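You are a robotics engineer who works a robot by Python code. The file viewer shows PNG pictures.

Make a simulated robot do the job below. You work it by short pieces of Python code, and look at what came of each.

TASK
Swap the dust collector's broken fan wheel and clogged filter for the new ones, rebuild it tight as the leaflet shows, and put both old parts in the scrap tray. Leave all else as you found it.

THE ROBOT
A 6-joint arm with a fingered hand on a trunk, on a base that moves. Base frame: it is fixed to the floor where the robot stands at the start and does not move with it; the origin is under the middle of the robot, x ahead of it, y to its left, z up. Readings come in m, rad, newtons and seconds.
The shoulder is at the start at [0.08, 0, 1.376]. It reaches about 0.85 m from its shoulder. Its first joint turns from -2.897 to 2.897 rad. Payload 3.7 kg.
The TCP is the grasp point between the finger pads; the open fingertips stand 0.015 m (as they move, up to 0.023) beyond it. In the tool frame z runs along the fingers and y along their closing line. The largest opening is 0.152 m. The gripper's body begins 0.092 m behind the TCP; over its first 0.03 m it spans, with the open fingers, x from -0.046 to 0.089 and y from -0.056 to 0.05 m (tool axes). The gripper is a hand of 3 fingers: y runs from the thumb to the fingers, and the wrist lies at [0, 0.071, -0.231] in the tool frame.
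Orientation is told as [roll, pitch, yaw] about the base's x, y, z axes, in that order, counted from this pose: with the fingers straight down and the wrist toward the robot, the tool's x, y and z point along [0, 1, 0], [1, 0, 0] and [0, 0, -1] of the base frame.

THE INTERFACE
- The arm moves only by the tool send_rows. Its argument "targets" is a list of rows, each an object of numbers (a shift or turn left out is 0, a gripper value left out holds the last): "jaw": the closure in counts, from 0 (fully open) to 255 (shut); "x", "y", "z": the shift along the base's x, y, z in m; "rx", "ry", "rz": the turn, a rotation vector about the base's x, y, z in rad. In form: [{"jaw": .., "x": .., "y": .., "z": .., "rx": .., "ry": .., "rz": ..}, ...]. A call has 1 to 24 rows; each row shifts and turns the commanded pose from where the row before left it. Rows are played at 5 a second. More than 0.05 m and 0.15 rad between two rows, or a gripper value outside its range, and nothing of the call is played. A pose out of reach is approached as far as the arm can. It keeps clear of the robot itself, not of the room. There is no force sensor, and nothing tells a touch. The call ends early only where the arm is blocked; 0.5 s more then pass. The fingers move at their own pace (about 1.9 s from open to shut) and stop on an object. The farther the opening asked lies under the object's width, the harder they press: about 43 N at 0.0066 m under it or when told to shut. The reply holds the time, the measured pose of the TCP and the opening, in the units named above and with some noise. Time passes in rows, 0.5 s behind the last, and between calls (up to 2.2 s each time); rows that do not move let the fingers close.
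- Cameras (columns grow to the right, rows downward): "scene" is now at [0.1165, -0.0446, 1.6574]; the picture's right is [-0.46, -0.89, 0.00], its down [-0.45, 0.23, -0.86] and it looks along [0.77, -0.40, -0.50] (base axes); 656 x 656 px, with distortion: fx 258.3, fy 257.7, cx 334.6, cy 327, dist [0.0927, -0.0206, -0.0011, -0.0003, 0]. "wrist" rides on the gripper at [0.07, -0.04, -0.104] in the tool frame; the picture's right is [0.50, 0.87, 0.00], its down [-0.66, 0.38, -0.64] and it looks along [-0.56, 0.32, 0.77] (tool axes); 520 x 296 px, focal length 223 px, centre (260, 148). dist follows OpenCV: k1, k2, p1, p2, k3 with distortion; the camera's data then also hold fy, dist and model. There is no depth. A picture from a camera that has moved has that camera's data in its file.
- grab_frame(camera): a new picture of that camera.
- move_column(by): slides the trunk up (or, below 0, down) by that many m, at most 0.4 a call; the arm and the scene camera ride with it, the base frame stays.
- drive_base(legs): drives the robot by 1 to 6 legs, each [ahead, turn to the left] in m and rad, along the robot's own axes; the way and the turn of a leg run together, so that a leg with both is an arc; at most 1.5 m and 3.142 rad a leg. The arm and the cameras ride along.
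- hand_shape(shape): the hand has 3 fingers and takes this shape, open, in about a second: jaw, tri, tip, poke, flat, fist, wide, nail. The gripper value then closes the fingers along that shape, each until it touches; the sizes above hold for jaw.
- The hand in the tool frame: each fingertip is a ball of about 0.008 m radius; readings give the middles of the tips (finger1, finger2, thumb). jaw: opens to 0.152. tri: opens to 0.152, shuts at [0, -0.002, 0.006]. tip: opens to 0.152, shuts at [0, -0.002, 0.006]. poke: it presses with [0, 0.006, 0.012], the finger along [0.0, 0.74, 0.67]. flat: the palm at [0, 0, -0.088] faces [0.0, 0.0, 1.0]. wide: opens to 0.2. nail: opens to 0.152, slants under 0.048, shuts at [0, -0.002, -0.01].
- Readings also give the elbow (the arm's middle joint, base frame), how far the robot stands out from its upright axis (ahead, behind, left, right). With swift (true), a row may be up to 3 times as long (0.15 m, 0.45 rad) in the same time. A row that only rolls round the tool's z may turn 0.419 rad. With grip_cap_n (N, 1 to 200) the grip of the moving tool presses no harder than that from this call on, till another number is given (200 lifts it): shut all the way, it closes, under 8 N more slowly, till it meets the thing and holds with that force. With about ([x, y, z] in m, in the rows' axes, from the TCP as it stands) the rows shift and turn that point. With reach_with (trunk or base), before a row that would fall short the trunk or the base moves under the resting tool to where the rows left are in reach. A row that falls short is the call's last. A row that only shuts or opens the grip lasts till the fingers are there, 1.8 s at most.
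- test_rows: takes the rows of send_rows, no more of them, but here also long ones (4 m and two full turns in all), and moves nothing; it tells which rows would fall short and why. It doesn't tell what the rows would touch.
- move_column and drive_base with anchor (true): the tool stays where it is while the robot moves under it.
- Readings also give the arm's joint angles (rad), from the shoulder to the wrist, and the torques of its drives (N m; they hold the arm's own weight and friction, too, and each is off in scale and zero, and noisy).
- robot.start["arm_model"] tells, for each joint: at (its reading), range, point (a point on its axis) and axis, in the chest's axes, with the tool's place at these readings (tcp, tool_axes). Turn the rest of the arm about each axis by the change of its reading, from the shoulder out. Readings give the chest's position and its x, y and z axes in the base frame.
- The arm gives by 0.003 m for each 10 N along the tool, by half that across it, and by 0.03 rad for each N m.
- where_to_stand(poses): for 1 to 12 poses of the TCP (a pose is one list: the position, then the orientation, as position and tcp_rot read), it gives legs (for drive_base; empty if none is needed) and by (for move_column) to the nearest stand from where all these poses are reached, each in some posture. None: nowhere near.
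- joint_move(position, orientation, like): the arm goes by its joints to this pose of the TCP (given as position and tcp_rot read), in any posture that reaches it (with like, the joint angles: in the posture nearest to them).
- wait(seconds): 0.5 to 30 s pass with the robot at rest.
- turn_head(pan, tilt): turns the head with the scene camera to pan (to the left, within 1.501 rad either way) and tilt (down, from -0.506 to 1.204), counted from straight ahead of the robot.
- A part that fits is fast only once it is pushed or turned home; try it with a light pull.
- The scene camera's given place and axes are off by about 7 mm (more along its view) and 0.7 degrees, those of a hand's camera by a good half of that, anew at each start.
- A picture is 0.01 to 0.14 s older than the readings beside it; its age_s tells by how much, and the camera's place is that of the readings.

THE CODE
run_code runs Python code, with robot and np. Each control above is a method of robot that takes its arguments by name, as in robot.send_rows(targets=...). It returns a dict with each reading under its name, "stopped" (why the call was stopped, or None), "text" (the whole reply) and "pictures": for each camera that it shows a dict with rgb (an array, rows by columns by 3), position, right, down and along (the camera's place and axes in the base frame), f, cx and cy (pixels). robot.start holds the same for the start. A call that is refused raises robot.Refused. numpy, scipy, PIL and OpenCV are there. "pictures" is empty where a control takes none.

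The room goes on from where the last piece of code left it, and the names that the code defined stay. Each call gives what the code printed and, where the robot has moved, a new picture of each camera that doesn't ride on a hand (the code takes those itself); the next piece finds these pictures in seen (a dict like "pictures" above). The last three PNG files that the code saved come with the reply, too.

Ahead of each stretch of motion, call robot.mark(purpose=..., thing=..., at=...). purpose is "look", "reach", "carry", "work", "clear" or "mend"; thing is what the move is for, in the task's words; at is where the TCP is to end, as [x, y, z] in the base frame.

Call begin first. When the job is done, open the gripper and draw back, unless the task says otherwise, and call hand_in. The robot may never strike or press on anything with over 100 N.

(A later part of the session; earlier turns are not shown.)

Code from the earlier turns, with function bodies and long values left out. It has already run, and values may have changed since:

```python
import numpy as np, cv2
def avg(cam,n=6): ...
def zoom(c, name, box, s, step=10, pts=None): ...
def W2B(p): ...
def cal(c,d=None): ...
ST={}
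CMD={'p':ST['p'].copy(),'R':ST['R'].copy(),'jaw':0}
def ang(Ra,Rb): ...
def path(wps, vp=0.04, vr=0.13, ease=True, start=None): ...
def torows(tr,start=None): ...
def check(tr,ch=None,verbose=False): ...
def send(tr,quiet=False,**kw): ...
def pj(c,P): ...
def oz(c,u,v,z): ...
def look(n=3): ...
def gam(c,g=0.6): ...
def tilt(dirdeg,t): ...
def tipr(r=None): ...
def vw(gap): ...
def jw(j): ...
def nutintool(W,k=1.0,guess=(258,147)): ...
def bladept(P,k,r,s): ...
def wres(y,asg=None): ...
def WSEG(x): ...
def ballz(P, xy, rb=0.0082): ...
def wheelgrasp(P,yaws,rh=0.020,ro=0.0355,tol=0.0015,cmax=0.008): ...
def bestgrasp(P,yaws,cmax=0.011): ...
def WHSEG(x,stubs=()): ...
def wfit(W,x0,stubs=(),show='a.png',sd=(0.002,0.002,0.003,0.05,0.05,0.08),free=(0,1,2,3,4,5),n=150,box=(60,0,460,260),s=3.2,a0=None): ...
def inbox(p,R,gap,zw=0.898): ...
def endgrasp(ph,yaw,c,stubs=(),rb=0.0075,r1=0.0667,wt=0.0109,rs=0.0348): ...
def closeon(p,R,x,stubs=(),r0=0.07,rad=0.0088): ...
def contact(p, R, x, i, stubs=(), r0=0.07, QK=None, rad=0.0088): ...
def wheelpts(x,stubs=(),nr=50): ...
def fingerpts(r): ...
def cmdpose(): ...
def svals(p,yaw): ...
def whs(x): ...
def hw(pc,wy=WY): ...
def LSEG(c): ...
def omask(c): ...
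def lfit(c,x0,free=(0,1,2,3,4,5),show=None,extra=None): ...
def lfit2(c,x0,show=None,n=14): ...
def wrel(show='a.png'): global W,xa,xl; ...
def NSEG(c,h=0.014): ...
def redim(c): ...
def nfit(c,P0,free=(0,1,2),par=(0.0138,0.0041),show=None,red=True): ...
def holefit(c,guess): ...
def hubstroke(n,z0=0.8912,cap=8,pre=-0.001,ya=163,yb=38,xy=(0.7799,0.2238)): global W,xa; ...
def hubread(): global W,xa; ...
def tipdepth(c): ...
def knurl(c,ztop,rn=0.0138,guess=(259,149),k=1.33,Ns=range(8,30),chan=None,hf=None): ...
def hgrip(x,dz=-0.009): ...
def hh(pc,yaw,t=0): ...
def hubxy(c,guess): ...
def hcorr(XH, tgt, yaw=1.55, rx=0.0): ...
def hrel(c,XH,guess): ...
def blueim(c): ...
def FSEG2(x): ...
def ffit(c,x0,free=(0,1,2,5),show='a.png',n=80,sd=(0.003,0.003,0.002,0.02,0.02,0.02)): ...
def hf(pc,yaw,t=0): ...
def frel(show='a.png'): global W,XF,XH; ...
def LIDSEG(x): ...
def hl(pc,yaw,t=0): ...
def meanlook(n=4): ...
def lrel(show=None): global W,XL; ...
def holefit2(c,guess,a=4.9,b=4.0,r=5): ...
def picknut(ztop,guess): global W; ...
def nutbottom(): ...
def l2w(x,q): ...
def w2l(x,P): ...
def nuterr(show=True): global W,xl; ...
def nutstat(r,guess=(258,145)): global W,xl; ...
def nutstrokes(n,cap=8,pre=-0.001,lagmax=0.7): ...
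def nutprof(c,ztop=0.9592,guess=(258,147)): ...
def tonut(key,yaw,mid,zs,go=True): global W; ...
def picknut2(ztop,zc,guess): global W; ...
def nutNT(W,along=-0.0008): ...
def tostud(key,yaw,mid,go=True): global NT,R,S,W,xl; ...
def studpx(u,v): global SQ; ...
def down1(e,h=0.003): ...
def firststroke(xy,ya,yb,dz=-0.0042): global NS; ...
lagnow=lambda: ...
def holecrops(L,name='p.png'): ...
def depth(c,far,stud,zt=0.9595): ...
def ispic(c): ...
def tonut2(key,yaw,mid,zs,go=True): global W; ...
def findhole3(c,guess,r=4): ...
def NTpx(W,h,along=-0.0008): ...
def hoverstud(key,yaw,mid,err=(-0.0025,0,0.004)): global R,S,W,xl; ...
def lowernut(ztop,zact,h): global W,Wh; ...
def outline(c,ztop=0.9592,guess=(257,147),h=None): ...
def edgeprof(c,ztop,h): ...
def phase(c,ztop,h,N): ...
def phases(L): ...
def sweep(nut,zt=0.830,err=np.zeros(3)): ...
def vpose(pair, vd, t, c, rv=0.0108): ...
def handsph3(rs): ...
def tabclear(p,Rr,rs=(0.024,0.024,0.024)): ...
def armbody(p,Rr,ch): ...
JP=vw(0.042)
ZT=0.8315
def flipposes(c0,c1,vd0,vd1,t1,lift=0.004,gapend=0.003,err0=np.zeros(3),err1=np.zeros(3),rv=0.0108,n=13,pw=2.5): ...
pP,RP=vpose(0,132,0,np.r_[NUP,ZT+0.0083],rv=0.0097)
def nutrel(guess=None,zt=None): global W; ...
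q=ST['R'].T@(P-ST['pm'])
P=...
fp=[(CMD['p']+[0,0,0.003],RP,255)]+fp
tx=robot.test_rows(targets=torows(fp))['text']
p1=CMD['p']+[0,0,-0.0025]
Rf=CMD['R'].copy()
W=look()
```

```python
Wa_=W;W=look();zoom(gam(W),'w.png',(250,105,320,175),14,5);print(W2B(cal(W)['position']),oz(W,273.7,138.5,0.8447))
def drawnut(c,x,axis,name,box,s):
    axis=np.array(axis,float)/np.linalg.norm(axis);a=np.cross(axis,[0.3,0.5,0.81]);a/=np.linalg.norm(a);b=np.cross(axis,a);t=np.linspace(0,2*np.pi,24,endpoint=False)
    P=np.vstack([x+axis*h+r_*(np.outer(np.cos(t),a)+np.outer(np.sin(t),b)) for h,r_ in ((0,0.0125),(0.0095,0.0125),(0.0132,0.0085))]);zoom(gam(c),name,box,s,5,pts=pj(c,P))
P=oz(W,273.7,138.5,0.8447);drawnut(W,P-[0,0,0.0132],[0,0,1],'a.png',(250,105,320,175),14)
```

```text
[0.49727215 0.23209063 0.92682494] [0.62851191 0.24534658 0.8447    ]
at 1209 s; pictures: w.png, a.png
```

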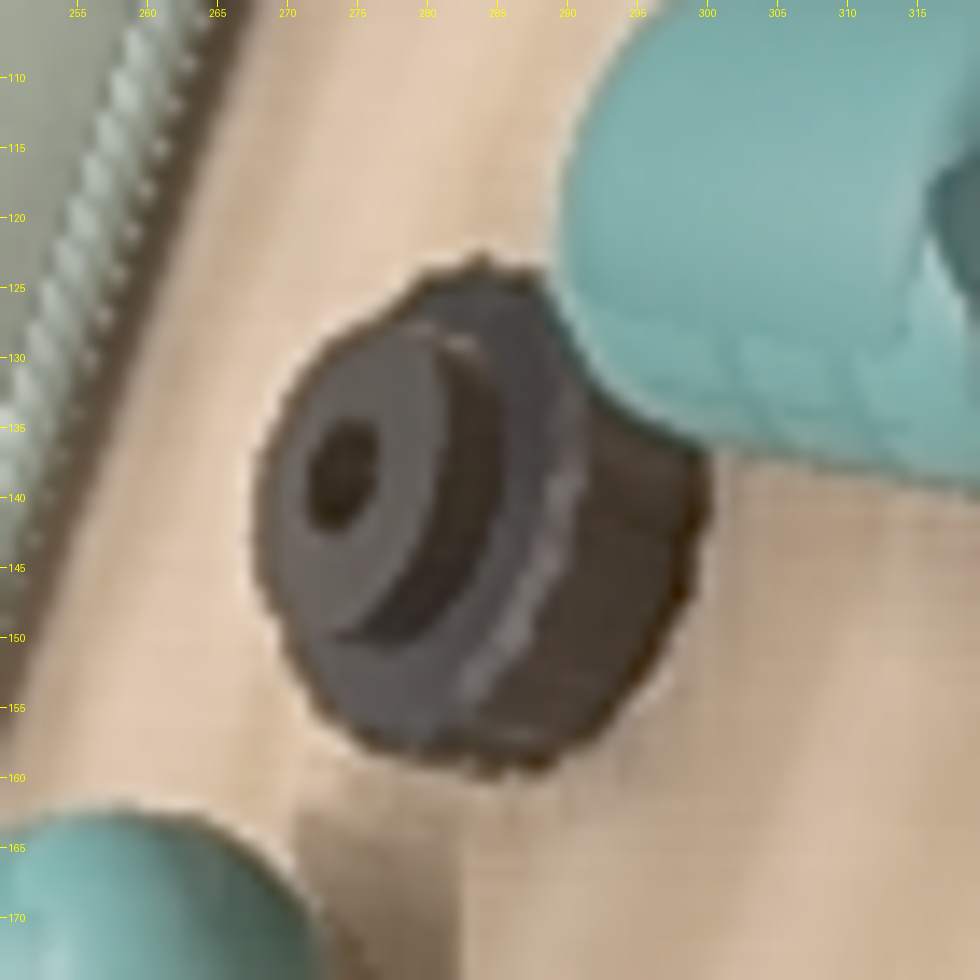

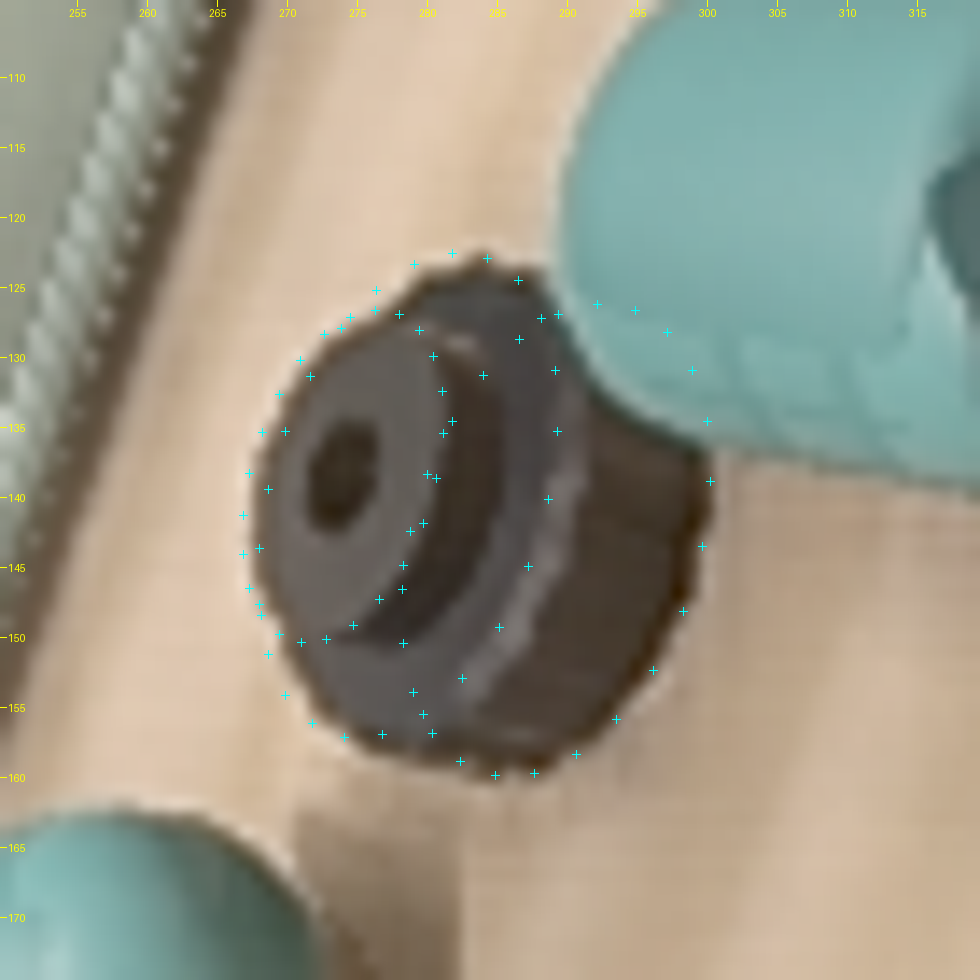

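```python
NUP=np.array([0.6285,0.2453]);JP=vw(0.039);c0=np.array([0.62,0.25]);up=[]
for s in np.linspace(0,1,14)[1:]:
    k=(1-np.cos(np.pi*s))/2*0.35+0.65*s;t=77*(1-k);h=0.019+0.018*min(1,k*3.5)**0.7-0.008*k**3
    p,Rr=vpose(0,120+30*(1-k)**2.2,t,np.r_[c0+(NUP-[0.001,0]-c0)*k,ZT+h],0.0105);up.append((p,Rr,JP))
tx=robot.test_rows(targets=torows(up))['text'];print(tx,max(ang(a[1],b[1]) for a,b in zip(up,up[1:])),[tabclear(p,Rr,(0.028,)*3)[0] for p,Rr,_ in up]);bad=check(up)
pP,RP=vpose(0,120,0,np.r_[NUP,ZT+0.008],rv=0.0105);check([(pP,RP,JP)],verbose=True)
```

```text
every row is in reach
fingertips at the last pose, as now bent (base frame): [[0.643, 0.072, 0.861], [0.694, 0.084, 0.86], [0.68, 0.039, 0.861]] 0.13437143462544993 [7.2, 13.0, 18.9, 24.8, 25.5, 25.4, 25.2, 24.8, 24.2, 23.4, 22.5, 21.5, 20.5]
rows 13 bad [] d 0.380..0.524 maxdq 0.13 {'armleaf': (0.272, 12), 'handleaf': (0.144, 12), 'wall': (0.415, 12), 'table': (-0.011, 0), 'col': (0.007, 12), 'armcol': (0.117, 12), 'tN': (0.219, 12), 'tF': (0.405, 12), 'tR': (0.22, 12), 'tL': (0.364, 6), 'mat': (0.017, 0)}
0 [0.634 0.236 0.846] [-0.05 -0.09  1.97 -0.62 -1.54 -2.09] 0.3982 {'armleaf': 0.268, 'handleaf': 0.14, 'wall': 0.414, 'table': -0.004, 'col': 0.002, 'armcol': 0.099, 'tN': 0.214, 'tF': 0.402, 'tR': 0.215, 'tL': 0.369, 'mat': 0.062}
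rows 1 bad [] d 0.398..0.398 maxdq 0.00 {'armleaf': (0.268, 0), 'handleaf': (0.14, 0), 'wall': (0.414, 0), 'table': (-0.004, 0), 'col': (0.002, 0), 'armcol': (0.099, 0), 'tN': (0.214, 0), 'tF': (0.402, 0), 'tR': (0.215, 0), 'tL': (0.369, 0), 'mat': (0.062, 0)}
at 1209 s; pictures: scene
```

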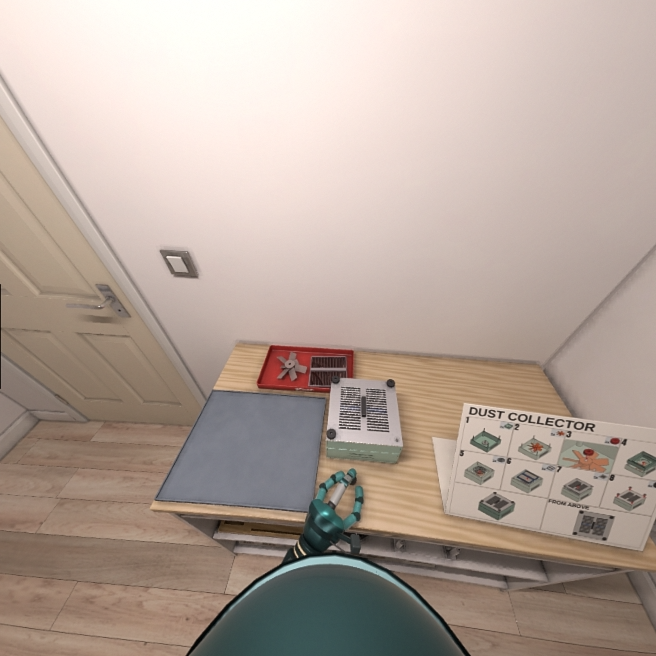

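```python
DL=tilt(150,3.0);up=[]
for s in np.linspace(0,1,14)[1:]:
    k=(1-np.cos(np.pi*s))/2*0.35+0.65*s;t=77*(1-k);h=0.019+0.018*min(1,k*3.5)**0.7-0.010*k**3;c=np.r_[c0+(NUP-[0.001,0]-c0)*k,ZT+h]
    p,Rr=vpose(0,120+30*(1-k)**2.2,t,c,0.0105);D=tilt(150,3.0*k);up.append((c+D@(p-c),D@Rr,JP))
tx=robot.test_rows(targets=torows(up))['text'];print(tx)
if not check(up) and tx.startswith('every'): send(up,grip_cap_n=4);P=nutrel()
```

```text
every row is in reach
fingertips at the last pose, as now bent (base frame): [[0.643, 0.072, 0.858], [0.694, 0.084, 0.859], [0.68, 0.039, 0.86]]
rows 13 bad [] d 0.378..0.525 maxdq 0.13 {'armleaf': (0.28, 12), 'handleaf': (0.148, 12), 'wall': (0.421, 12), 'table': (-0.012, 0), 'col': (0.009, 12), 'armcol': (0.119, 12), 'tN': (0.221, 12), 'tF': (0.407, 12), 'tR': (0.222, 12), 'tL': (0.364, 6), 'mat': (0.017, 0)}
t 1212.1 p [0.6325 0.2364 0.8653] err mm [0.  0.1 0.4] fk-cam [-0.5 -0.1 -1. ] deg [ 0.1 -0.  -0.2] gap 0.0387 tq [-1.51, 3.25, -1.79, 6.42, -0.74, 0.38, 0.07]
px [270.7 136.2] (np.float64(269.7042649571511), np.float64(136.74030860338885)) nut [0.6293 0.2454 0.8447] in tool [-1.1 10.2 20.3] [[0.0276, 0.0066], [0.0279, 0.0058], [0.0288, 0.0064]]
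at 1212 s; pictures: scene, w.png
```

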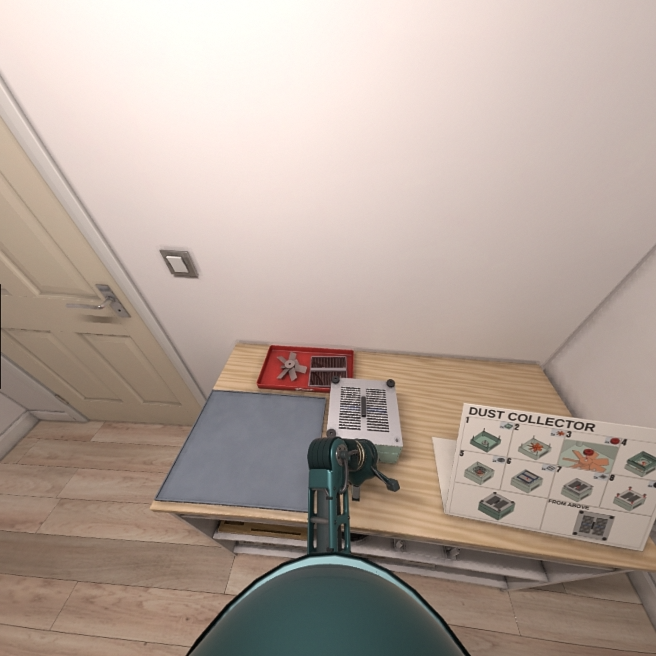

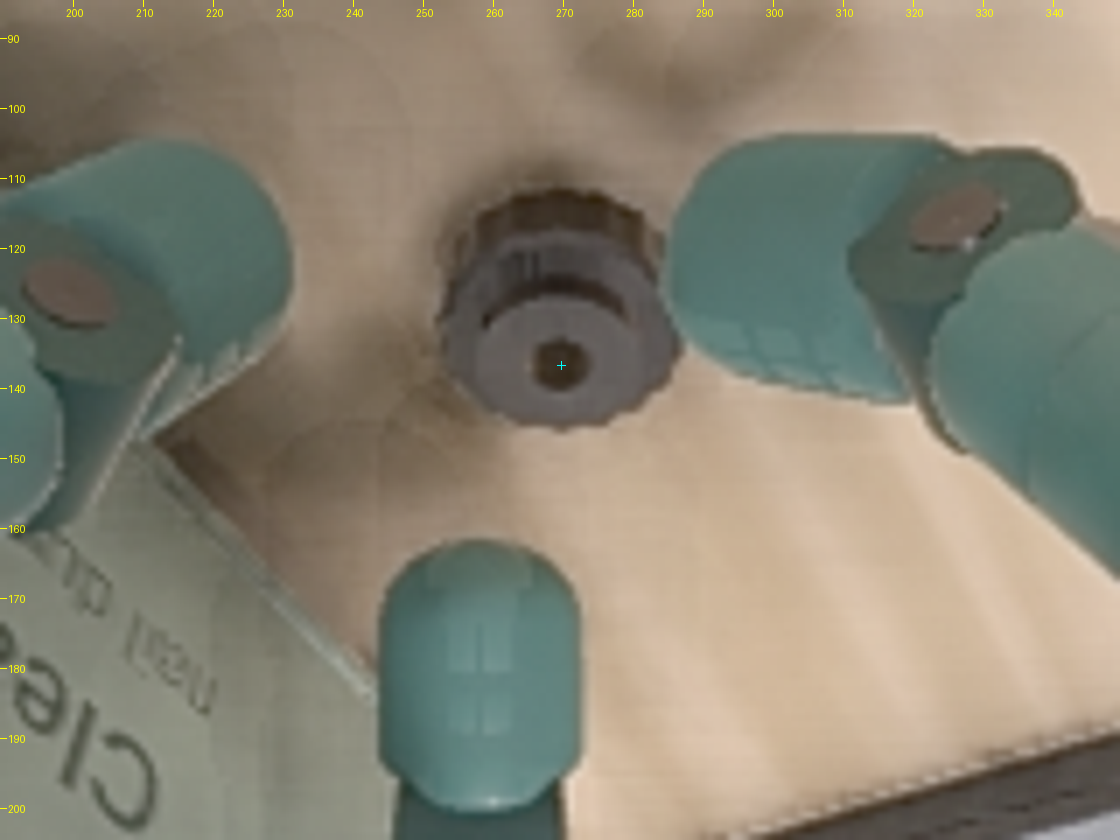

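```python
NUP=P[:2].copy();RP=CMD['R'].copy();c=np.r_[NUP,ZT+0.008];p1=c-RP@[0.0003,0.0106,0.006]-[0.0002,0.0004,0.0004]
tr=path([(p1+[0,0,0.008],RP,JP),(p1,RP,JP)],vp=0.01);JH=vw(0.019)
if not check(tr):
    send(tr,grip_cap_n=4);P=nutrel();q=ST['R'].T@(np.r_[P[:2],ZT+0.008]-ST['pm']);print(q)
    if abs(q[0])<0.002 and 0.009<q[1]<0.0118:
        send([(p1,RP,JH)],grip_cap_n=4);P=nutrel();print(ST['r']['fingertips'])
```

```text
rows 3 bad [] d 0.383..0.395 maxdq 0.03 {'armleaf': (0.276, 2), 'handleaf': (0.144, 1), 'wall': (0.419, 1), 'table': (-0.005, 2), 'col': (0.006, 2), 'armcol': (0.102, 2), 'tN': (0.215, 2), 'tF': (0.403, 2), 'tR': (0.217, 1), 'tL': (0.369, 1), 'mat': (0.061, 2)}
t 1213.0 p [0.6333 0.2372 0.8466] err mm [-1.1  1.1  1. ] fk-cam [-1.5 -0.  -0.2] deg [-0.  -0.  -0.3] gap 0.0388 tq [-1.13, 4.22, -1.93, 5.53, -0.54, 0.48, 0.07]
px [269.9 153.2] (np.float64(270.61994032933933), np.float64(152.40695359758018)) nut [0.6286 0.245  0.8447] in tool [0.3 9.2 1.5] [[0.0276, 0.0066], [0.0279, 0.0058], [0.0288, 0.0064]]
[0.00040668 0.00946266 0.00667092]
t 1218.2 p [0.6332 0.2373 0.8461] err mm [-1.2  1.2  0.5] fk-cam [-1.8  0.  -0.6] deg [-0.  -0.  -0.3] gap 0.0269 tq [-1.32, 3.84, -1.63, 5.94, -0.58, 0.5, 0.12]
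px [269.6 153.7] (np.float64(268.57926103842516), np.float64(152.23155696024622)) nut [0.6293 0.244  0.8447] in tool [0.1 7.8 1. ] [[0.0204, 0.0057], [0.0215, 0.0061], [0.0185, 0.0048]]
[[0.018, 0.0096, 0.0057], [-0.0182, 0.0114, 0.0061], [0.0, -0.0185, 0.0048]]
at 1218 s; pictures: scene, w.png
```

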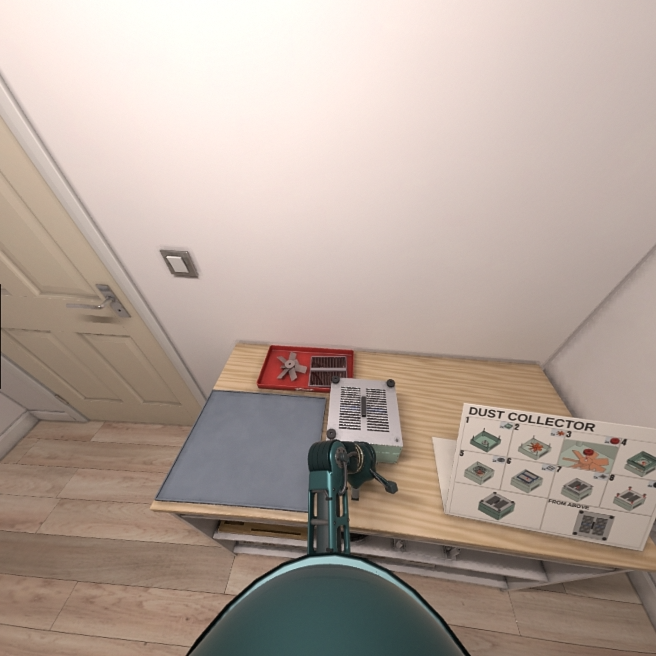

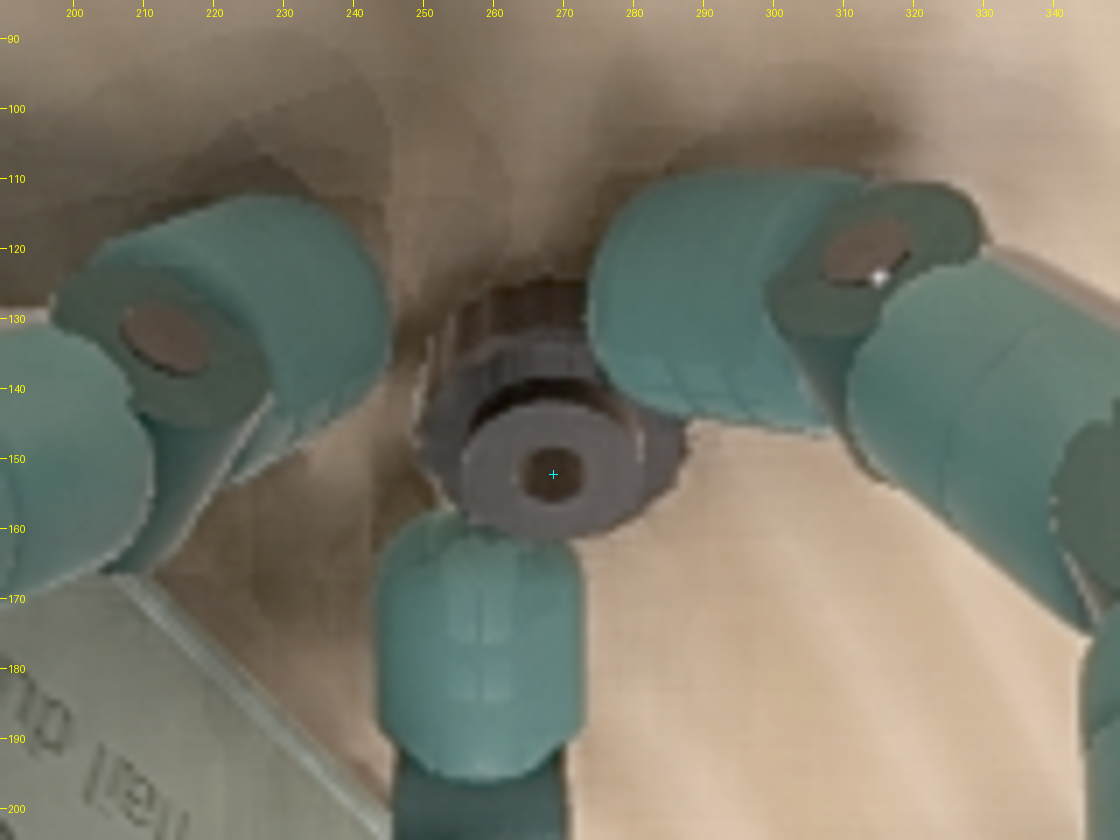

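```python
p1=CMD['p']+[0,0,0.001]
send([(p1,RP,255),(p1+[0,0,0.001],RP,255),(p1+[0,0,0.002],RP,255),(p1+[0,0,0.003],RP,255),(p1+[0,0,0.0035],RP,255)],grip_cap_n=4);W=look();print(tipr(),findhole3(W,(272,152),5));zoom(gam(W),'w.png',(190,85,350,205),7,10)
```

```text
t 1221.5 p [0.6335 0.2377 0.8511] err mm [-0.9  1.6  1. ] fk-cam [ 0.5 -0.5  0.1] deg [-0.1 -0.1 -0.2] gap 0.0269 tq [-1.16, 3.52, -1.44, 6.76, -0.61, 0.39, 0.02]
[[0.0204, 0.0057], [0.0215, 0.0061], [0.0185, 0.0048]] (np.float64(268.5), np.float64(152.25))
at 1222 s; pictures: scene, w.png
```

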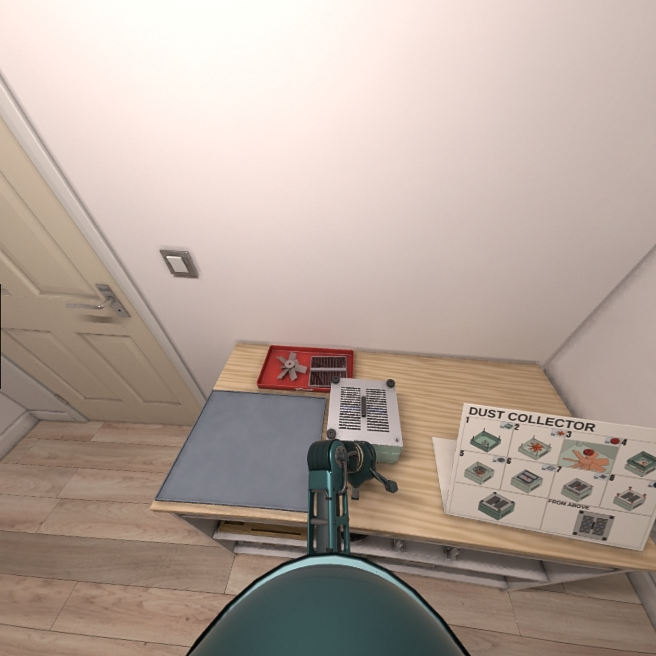

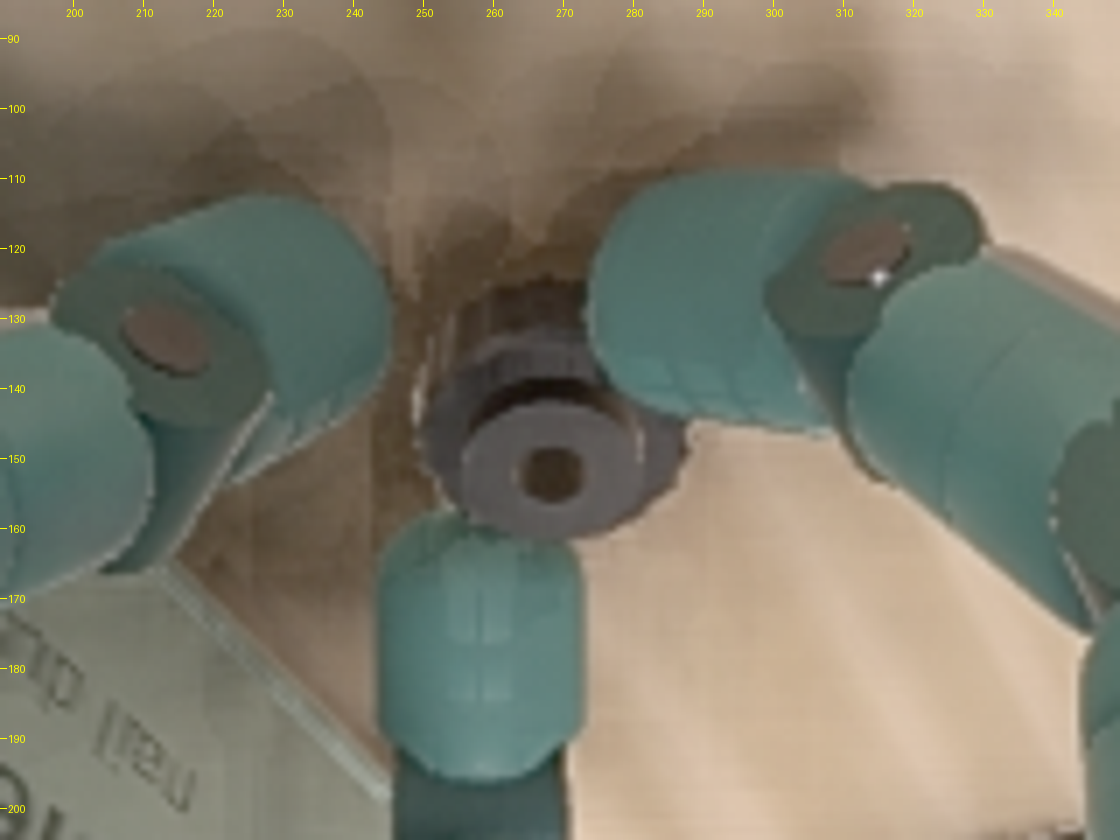

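```python
c0=NUP.copy();c1=np.array([0.642,0.239]);fp=[]
for s in np.linspace(0,1,15)[1:]:
    k=(1-np.cos(np.pi*s))/2*0.35+0.65*s;t=75*k;h=0.013+0.0065*k+0.005*np.sin(np.pi*k);c=np.r_[c0+(c1-c0)*k**2-[0.004*np.sin(np.pi*k),0],ZT+h]
    p,Rr=vpose(0,120+30*k**2.2,t,c,0.0105);D=tilt(150,3.0*(1-k));fp.append((c+D@(p-c),D@Rr,255))
dB=np.array([np.cos(np.radians(150)),np.sin(np.radians(150)),0]);dr=[(fp[-1][0]+dB*s+[0,0,-0.004],fp[-1][1],255) for s in (0.01,0.026,0.042,0.05)]
tx=robot.test_rows(targets=torows(fp+dr))['text'];print(tx,max(ang(a[1],b[1]) for a,b in zip(fp,fp[1:])),[tabclear(p,Rr,(0.021,)*3) for p,Rr,_ in fp[-3:]+dr])
if not check(fp+dr) and tx.startswith('every'):
    send(fp,grip_cap_n=4);W=look();print(tipr(),findhole3(W,(271,152),6),tabclear(ST['pm'],ST['R'],(0.021,)*3));zoom(gam(W),'w.png',(190,85,350,205),7,10)
```

```text
every row is in reach
fingertips at the last pose, as now bent (base frame): [[0.634, 0.087, 0.847], [0.661, 0.114, 0.847], [0.652, 0.095, 0.875]] 0.11853995173582832 [(7.2, 2, 28.9), (5.3, 2, 24.7), (3.7, 2, 21.3), (-0.3, 2, 17.4), (-0.3, 2, 14.4), (-0.3, 2, 8.0), (-0.3, 2, 4.2)]
rows 18 bad [] d 0.390..0.540 maxdq 0.13 {'armleaf': (0.291, 0), 'handleaf': (0.153, 0), 'wall': (0.424, 0), 'table': (-0.03, 14), 'col': (0.013, 0), 'armcol': (0.108, 0), 'tN': (0.225, 0), 'tF': (0.413, 0), 'tR': (0.225, 0), 'tL': (0.377, 5), 'mat': (0.011, 17)}
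t 1226.8 p [0.6399 0.2417 0.8618] err mm [ 0.6  1.2 -0.9] fk-cam [-1.  -0.   1.1] deg [ 0.2 -0.3 -0.2] gap 0.0269 tq [-1.48, 0.58, -1.74, 5.11, -0.94, -0.59, 0.02]
[[0.0204, 0.0057], [0.0215, 0.0061], [0.0185, 0.0048]] (np.float64(268.75), np.float64(152.0)) (2.4, 4, 19.3)
at 1227 s; pictures: scene, w.png
```

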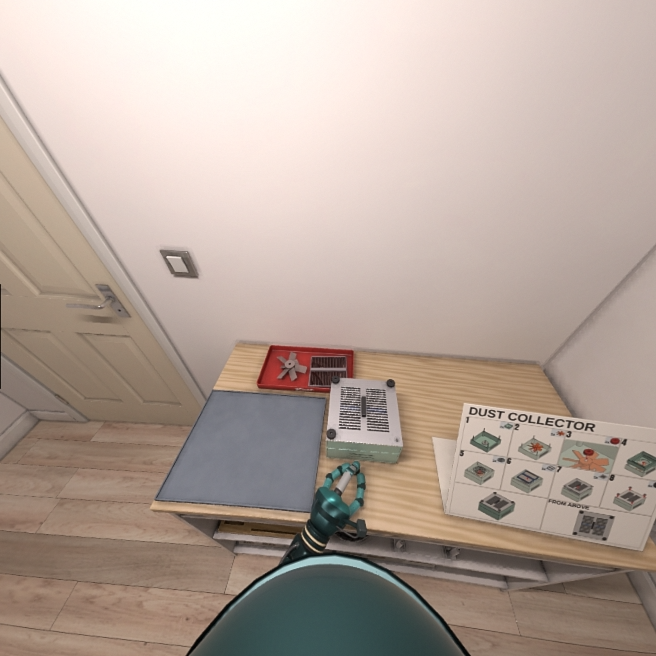

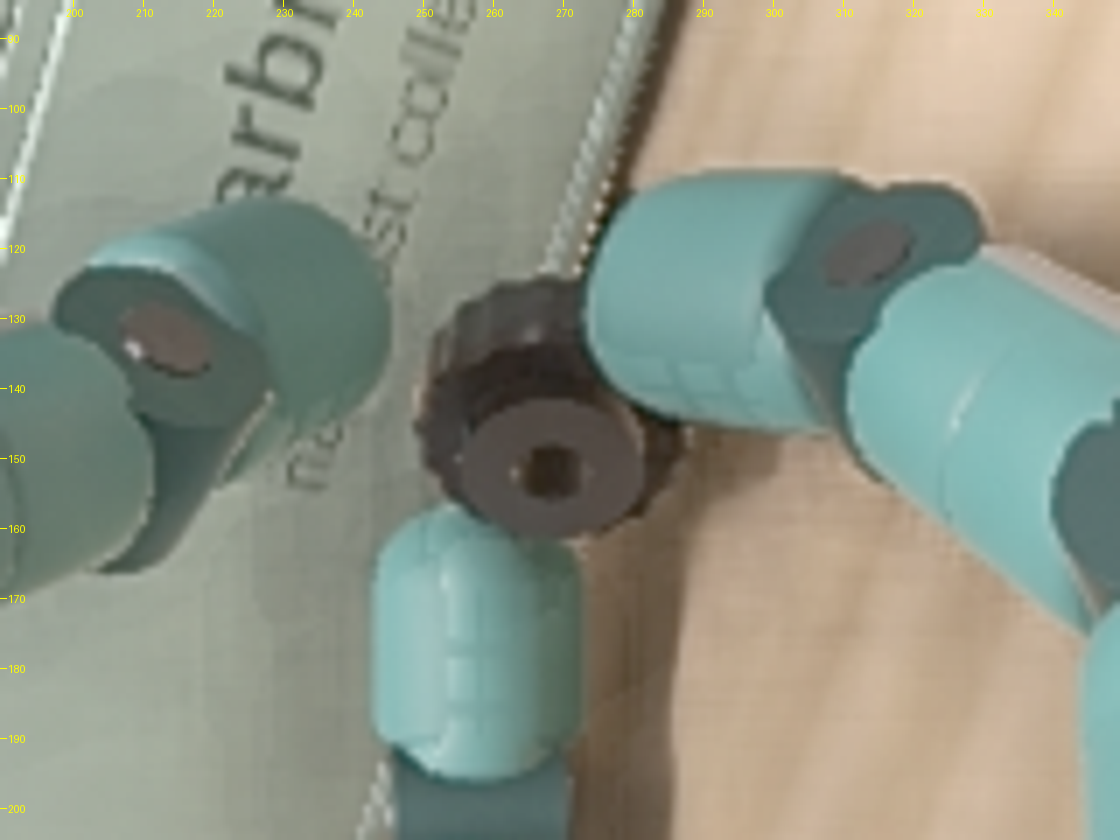

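```python
Rf=CMD['R'].copy();pa=CMD['p']+[0.004,-0.007,-0.0022];JO=vw(0.046)
pre=[(pa+[0,0,0.001],Rf,JH),(pa,Rf,JH)]
dr=[(pa+dB*s+[0,0,z],Rf,j) for s,z,j in ((0.01,0,JH),(0.03,0,JH),(0.054,0.0005,JO),(0.066,0.007,JO),(0.069,0.02,JO))]
tx=robot.test_rows(targets=torows(pre+dr))['text'];print(tx,[tabclear(p+[0.0006,0.0012,-0.0009],Rr,(0.021 if j==JH else 0.031,)*3) for p,Rr,j in pre+dr])
if not check(pre+dr) and tx.startswith('every'):
    send(pre,grip_cap_n=4);W=look();print(tipr(),findhole3(W,(269,152),5),tabclear(ST['pm'],ST['R'],(0.021,)*3));zoom(gam(W),'w.png',(190,85,350,205),7,10)
```

```text
every row is in reach
fingertips at the last pose, as now bent (base frame): [[0.623, 0.093, 0.869], [0.649, 0.119, 0.868], [0.64, 0.101, 0.897]] [(1.6, 2, 22.7), (0.6, 2, 22.0), (0.6, 2, 20.3), (0.6, 2, 18.0), (-2.4, 2, 2.9), (4.1, 2, 1.9), (17.1, 2, 13.0)]
rows 7 bad [] d 0.517..0.538 maxdq 0.20 {'armleaf': (0.324, 0), 'handleaf': (0.194, 0), 'wall': (0.438, 0), 'table': (-0.028, 1), 'col': (0.019, 0), 'armcol': (0.205, 0), 'tN': (0.225, 0), 'tF': (0.414, 0), 'tR': (0.225, 0), 'tL': (0.384, 0), 'mat': (0.003, 5)}
t 1229.5 p [0.6425 0.2341 0.8601] err mm [-0.9  0.5 -0.4] fk-cam [-1.   0.   0.9] deg [ 0.2 -0.2 -0.2] gap 0.0269 tq [-1.18, 0.04, -1.75, 4.52, -1.03, -0.51, 0.03]
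[[0.0204, 0.0057], [0.0215, 0.0061], [0.0185, 0.0048]] (np.float64(268.75), np.float64(152.0)) (0.9, 4, 22.7)
at 1230 s; pictures: scene, w.png
```

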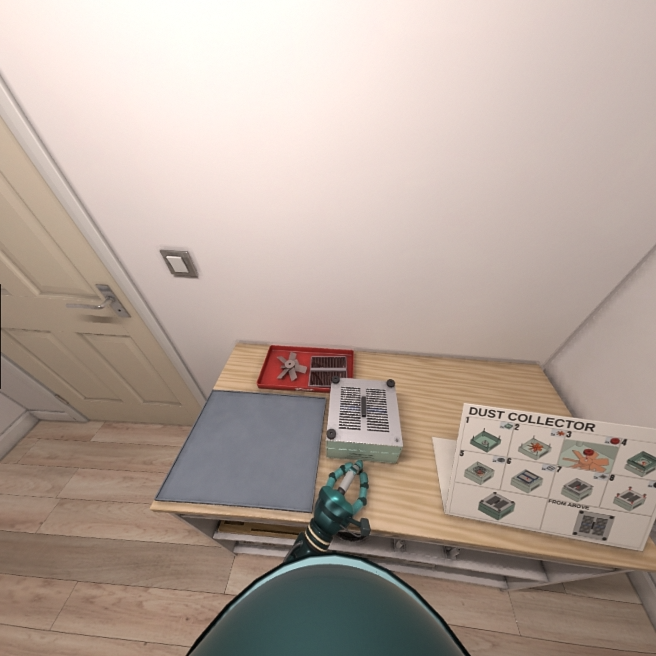

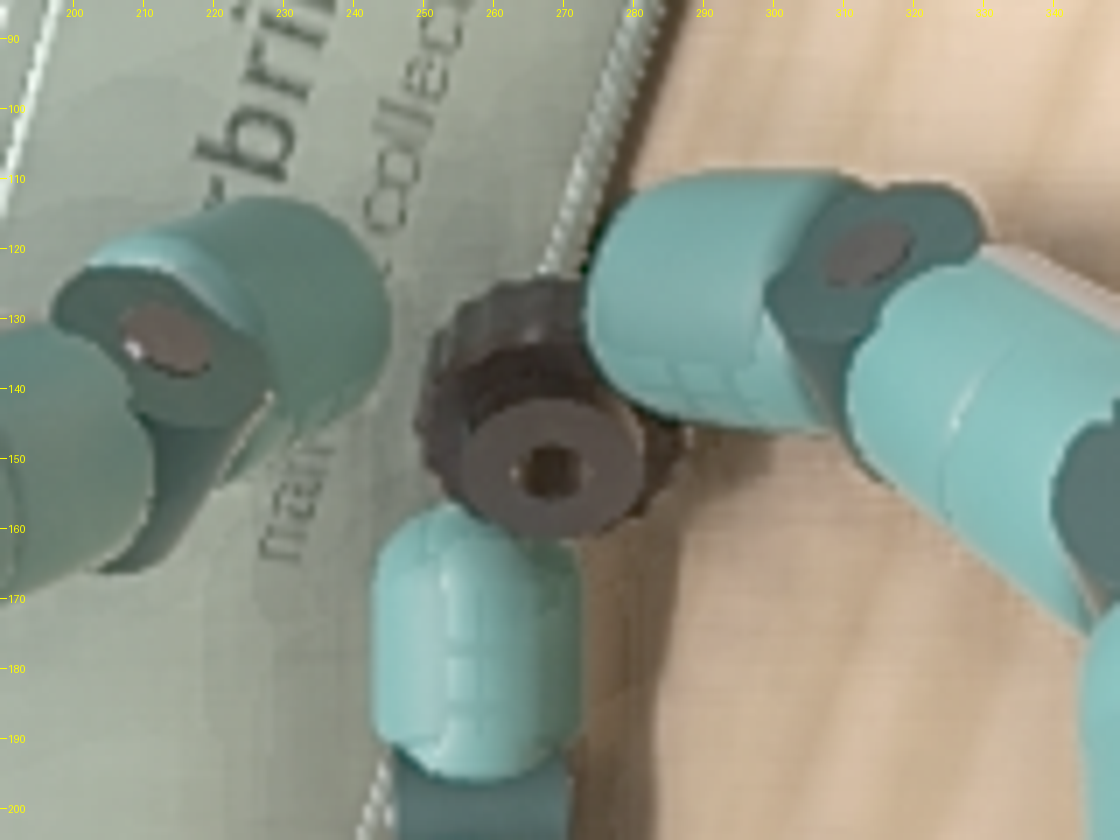

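```python
JO=vw(0.041);dr=[(pa+dB*s+[0,0,z],Rf,j) for s,z,j in ((0.01,0,JH),(0.029,0,JH),(0.052,0.0005,JO),(0.064,0.008,JO),(0.066,0.022,JO))]
if not check(dr):
    send(dr,grip_cap_n=4);W=look();print(tipr());zoom(gam(W),'w.png',(190,65,390,215),6,10)
```

```text
rows 5 bad [] d 0.515..0.537 maxdq 0.19 {'armleaf': (0.326, 4), 'handleaf': (0.198, 0), 'wall': (0.446, 0), 'table': (-0.028, 0), 'col': (0.027, 0), 'armcol': (0.215, 0), 'tN': (0.233, 0), 'tF': (0.422, 0), 'tR': (0.233, 0), 'tL': (0.386, 0), 'mat': (0.006, 2)}
t 1232.9 p [0.5865 0.2657 0.8839] err mm [ 0.3 -0.8  1.4] fk-cam [-1.5  0.7  1.2] deg [ 0.3  0.  -0.3] gap 0.0423 tq [-0.58, -0.45, -1.47, 4.33, -1.14, -0.41, 0.05]
[[0.029, 0.0064], [0.0282, 0.0051], [0.0269, 0.0066]]
at 1233 s; pictures: scene, w.png
```

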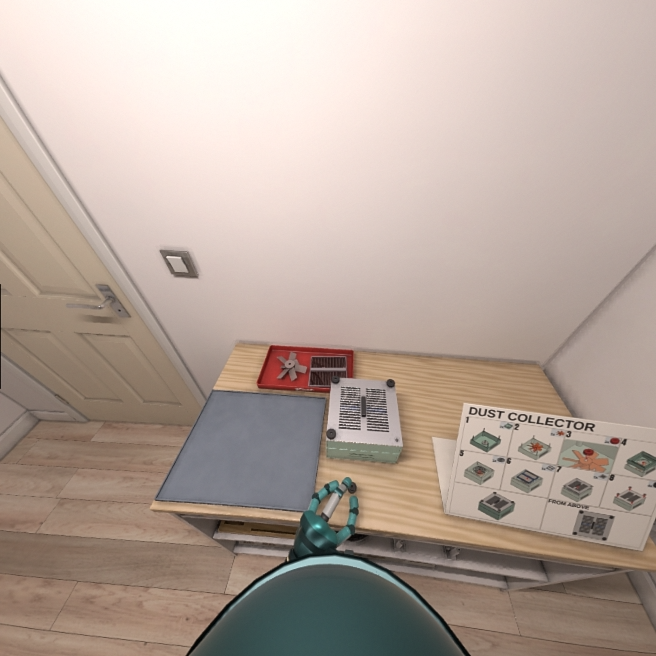

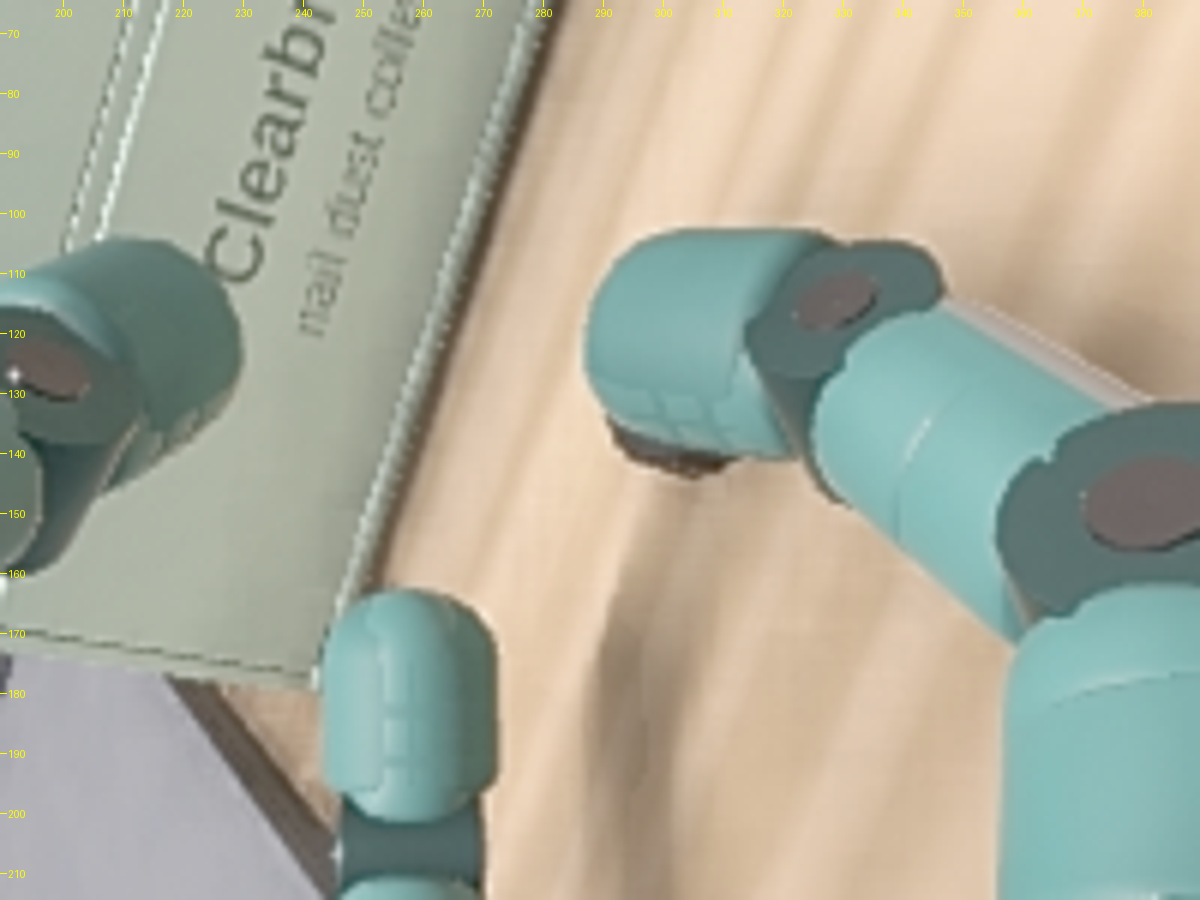

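```python
Sc=avg('scene',12);zoom(gam(Sc),'s.png',(328,468,372,510),22,4);print(oz(W,303,126,0.838),oz(Sc,352,487,0.84));zoom(gam(W),'w.png',(280,115,330,155),20,5)
```

```text
[0.60845435 0.24368474 0.838     ] [0.61011015 0.24467303 0.84      ]
at 1233 s; pictures: s.png, w.png
```

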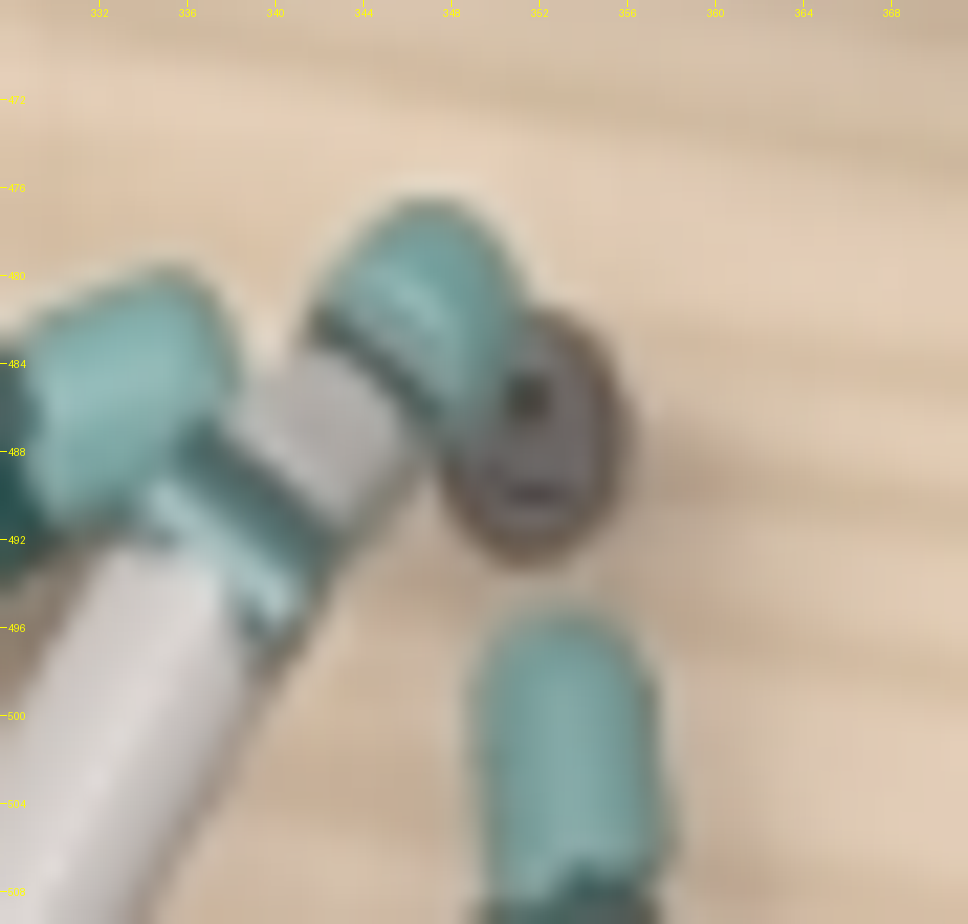

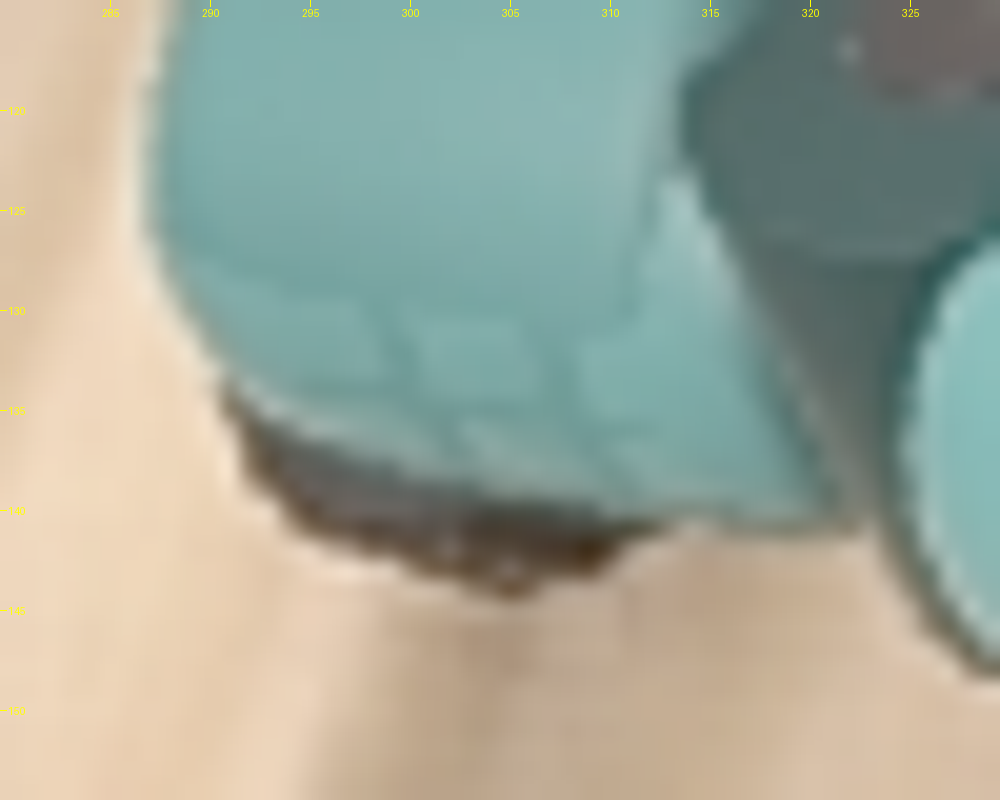

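```python
NUP=np.array([0.6092,0.2443]);JP=vw(0.040)
cnow=CMD['p']+CMD['R']@[0,0.0105,0.006];pU,RU=vpose(120,270,0,np.r_[NUP,ZT+0.03],0.011);cend=pU+RU@[0,0.0105,0.006];up=[]
for s in np.linspace(0,1,14)[1:]:
    k=(1-np.cos(np.pi*s))/2*0.35+0.65*s;t=75*(1-k);c=cnow+(cend-cnow)*min(1,1.6*k)**0.8*np.array([1,1,0])+[0.008*np.sin(np.pi*k),0,(cend-cnow)[2]*k+0.008*np.sin(np.pi*k)]
    p,Rr=vpose(0,150-17*np.sin(np.pi*k)**0.8,t,c,0.0105);up.append((p,Rr,JP))
print(robot.test_rows(targets=torows(up))['text'],max(ang(a[1],b[1]) for a,b in zip([(0,CMD['R'])]+up,up)),[tabclear(p,Rr,(0.028,)*3)[0] for p,Rr,_ in up]);check(up)
def lean120(c0,c1,h0,h1,t1,n=9,rv=0.011,vd=270,j=255):
    out=[]
    for s in np.linspace(0,1,n+1)[1:]:
        k=(1-np.cos(np.pi*s))/2*0.35+0.65*s;out.append(vpose(120,270+(vd-270)*k,t1*k,np.r_[c0+(c1-c0)*k,ZT+h0+(h1-h0)*k+0.004*np.sin(np.pi*k)],rv)+(j,))
    return out
for vd in (270,262):
    ln=lean120(NUP,np.array([0.60,0.328]),0.012,0.018,47,vd=vd);check(ln,verbose=vd==270);print(tabclear(*ln[-1][:2]),robot.test_rows(targets=torows(up+ln))['text'])
```

```text
every row is in reach
fingertips at the last pose, as now bent (base frame): [[0.627, 0.082, 0.862], [0.663, 0.116, 0.862], [0.675, 0.069, 0.862]] 0.12067359787161169 [23.3, 25.9, 28.8, 31.5, 32.1, 32.2, 31.7, 30.5, 28.9, 27.0, 25.0, 23.1, 21.5]
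rows 13 bad [] d 0.346..0.502 maxdq 0.17 {'armleaf': (0.284, 12), 'handleaf': (0.146, 12), 'wall': (0.429, 12), 'table': (0.012, 0), 'col': (0.011, 12), 'armcol': (0.149, 12), 'tN': (0.224, 12), 'tF': (0.409, 12), 'tR': (0.224, 12), 'tL': (0.372, 5), 'mat': (0.022, 0)}
0 [0.608 0.262 0.852] [ 0.   -0.24  2.13 -0.31 -1.3  -2.56] 0.3593 {'armleaf': 0.273, 'handleaf': 0.143, 'wall': 0.44, 'table': 0.002, 'col': 0.024, 'armcol': 0.14, 'tN': 0.232, 'tF': 0.42, 'tR': 0.232, 'tL': 0.391, 'mat': 0.052}
1 [0.607 0.27  0.854] [ 0.06 -0.24  2.15 -0.2  -1.3  -2.59] 0.3558 {'armleaf': 0.264, 'handleaf': 0.142, 'wall': 0.441, 'table': 0.004, 'col': 0.024, 'armcol': 0.143, 'tN': 0.232, 'tF': 0.42, 'tR': 0.232, 'tL': 0.389, 'mat': 0.048}
2 [0.606 0.279 0.857] [ 0.12 -0.24  2.16 -0.08 -1.31 -2.62] 0.3542 {'armleaf': 0.253, 'handleaf': 0.141, 'wall': 0.442, 'table': 0.007, 'col': 0.025, 'armcol': 0.145, 'tN': 0.233, 'tF': 0.421, 'tR': 0.233, 'tL': 0.388, 'mat': 0.044}
3 [0.605 0.289 0.859] [ 0.19 -0.24  2.15  0.05 -1.32 -2.65] 0.3556 {'armleaf': 0.241, 'handleaf': 0.141, 'wall': 0.443, 'table': 0.009, 'col': 0.026, 'armcol': 0.145, 'tN': 0.234, 'tF': 0.422, 'tR': 0.234, 'tL': 0.386, 'mat': 0.041}
4 [0.604 0.299 0.861] [ 0.26 -0.24  2.13  0.18 -1.32 -2.69] 0.3603 {'armleaf': 0.228, 'handleaf': 0.143, 'wall': 0.444, 'table': 0.01, 'col': 0.027, 'armcol': 0.143, 'tN': 0.235, 'tF': 0.423, 'tR': 0.235, 'tL': 0.383, 'mat': 0.034}
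5 [0.603 0.309 0.862] [ 0.32 -0.24  2.1   0.3  -1.32 -2.72] 0.3681 {'armleaf': 0.216, 'handleaf': 0.146, 'wall': 0.445, 'table': 0.011, 'col': 0.028, 'armcol': 0.139, 'tN': 0.236, 'tF': 0.424, 'tR': 0.236, 'tL': 0.379, 'mat': 0.027}
6 [0.602 0.317 0.862] [ 0.38 -0.24  2.06  0.41 -1.32 -2.74] 0.3777 {'armleaf': 0.204, 'handleaf': 0.15, 'wall': 0.446, 'table': 0.011, 'col': 0.029, 'armcol': 0.134, 'tN': 0.237, 'tF': 0.425, 'tR': 0.237, 'tL': 0.376, 'mat': 0.022}
7 [0.601 0.325 0.862] [ 0.42 -0.23  2.01  0.51 -1.32 -2.77] 0.3876 {'armleaf': 0.194, 'handleaf': 0.154, 'wall': 0.447, 'table': 0.011, 'col': 0.029, 'armcol': 0.129, 'tN': 0.237, 'tF': 0.426, 'tR': 0.238, 'tL': 0.373, 'mat': 0.017}
8 [0.6   0.331 0.862] [ 0.45 -0.23  1.97  0.58 -1.32 -2.79] 0.3967 {'armleaf': 0.186, 'handleaf': 0.159, 'wall': 0.448, 'table': 0.011, 'col': 0.03, 'armcol': 0.125, 'tN': 0.238, 'tF': 0.427, 'tR': 0.239, 'tL': 0.371, 'mat': 0.012}
rows 9 bad [] d 0.354..0.397 maxdq 0.13 {'armleaf': (0.186, 8), 'handleaf': (0.141, 2), 'wall': (0.44, 0), 'table': (0.002, 0), 'col': (0.024, 0), 'armcol': (0.125, 8), 'tN': (0.232, 0), 'tF': (0.42, 0), 'tR': (0.232, 0), 'tL': (0.371, 8), 'mat': (0.012, 8)}
(8.8, 0, 12.2) every row is in reach
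fingertips at the last pose, as now bent (base frame): [[0.64, 0.166, 0.847], [0.672, 0.188, 0.879], [0.688, 0.153, 0.847]]
rows 9 bad [] d 0.354..0.385 maxdq 0.12 {'armleaf': (0.204, 8), 'handleaf': (0.142, 1), 'wall': (0.44, 0), 'table': (0.002, 0), 'col': (0.024, 0), 'armcol': (0.139, 0), 'tN': (0.232, 0), 'tF': (0.42, 0), 'tR': (0.232, 0), 'tL': (0.369, 8), 'mat': (0.012, 8)}
(8.8, 0, 9.8) every row is in reach
fingertips at the last pose, as now bent (base frame): [[0.641, 0.169, 0.847], [0.676, 0.186, 0.879], [0.686, 0.15, 0.847]]
at 1233 s; pictures: scene
```

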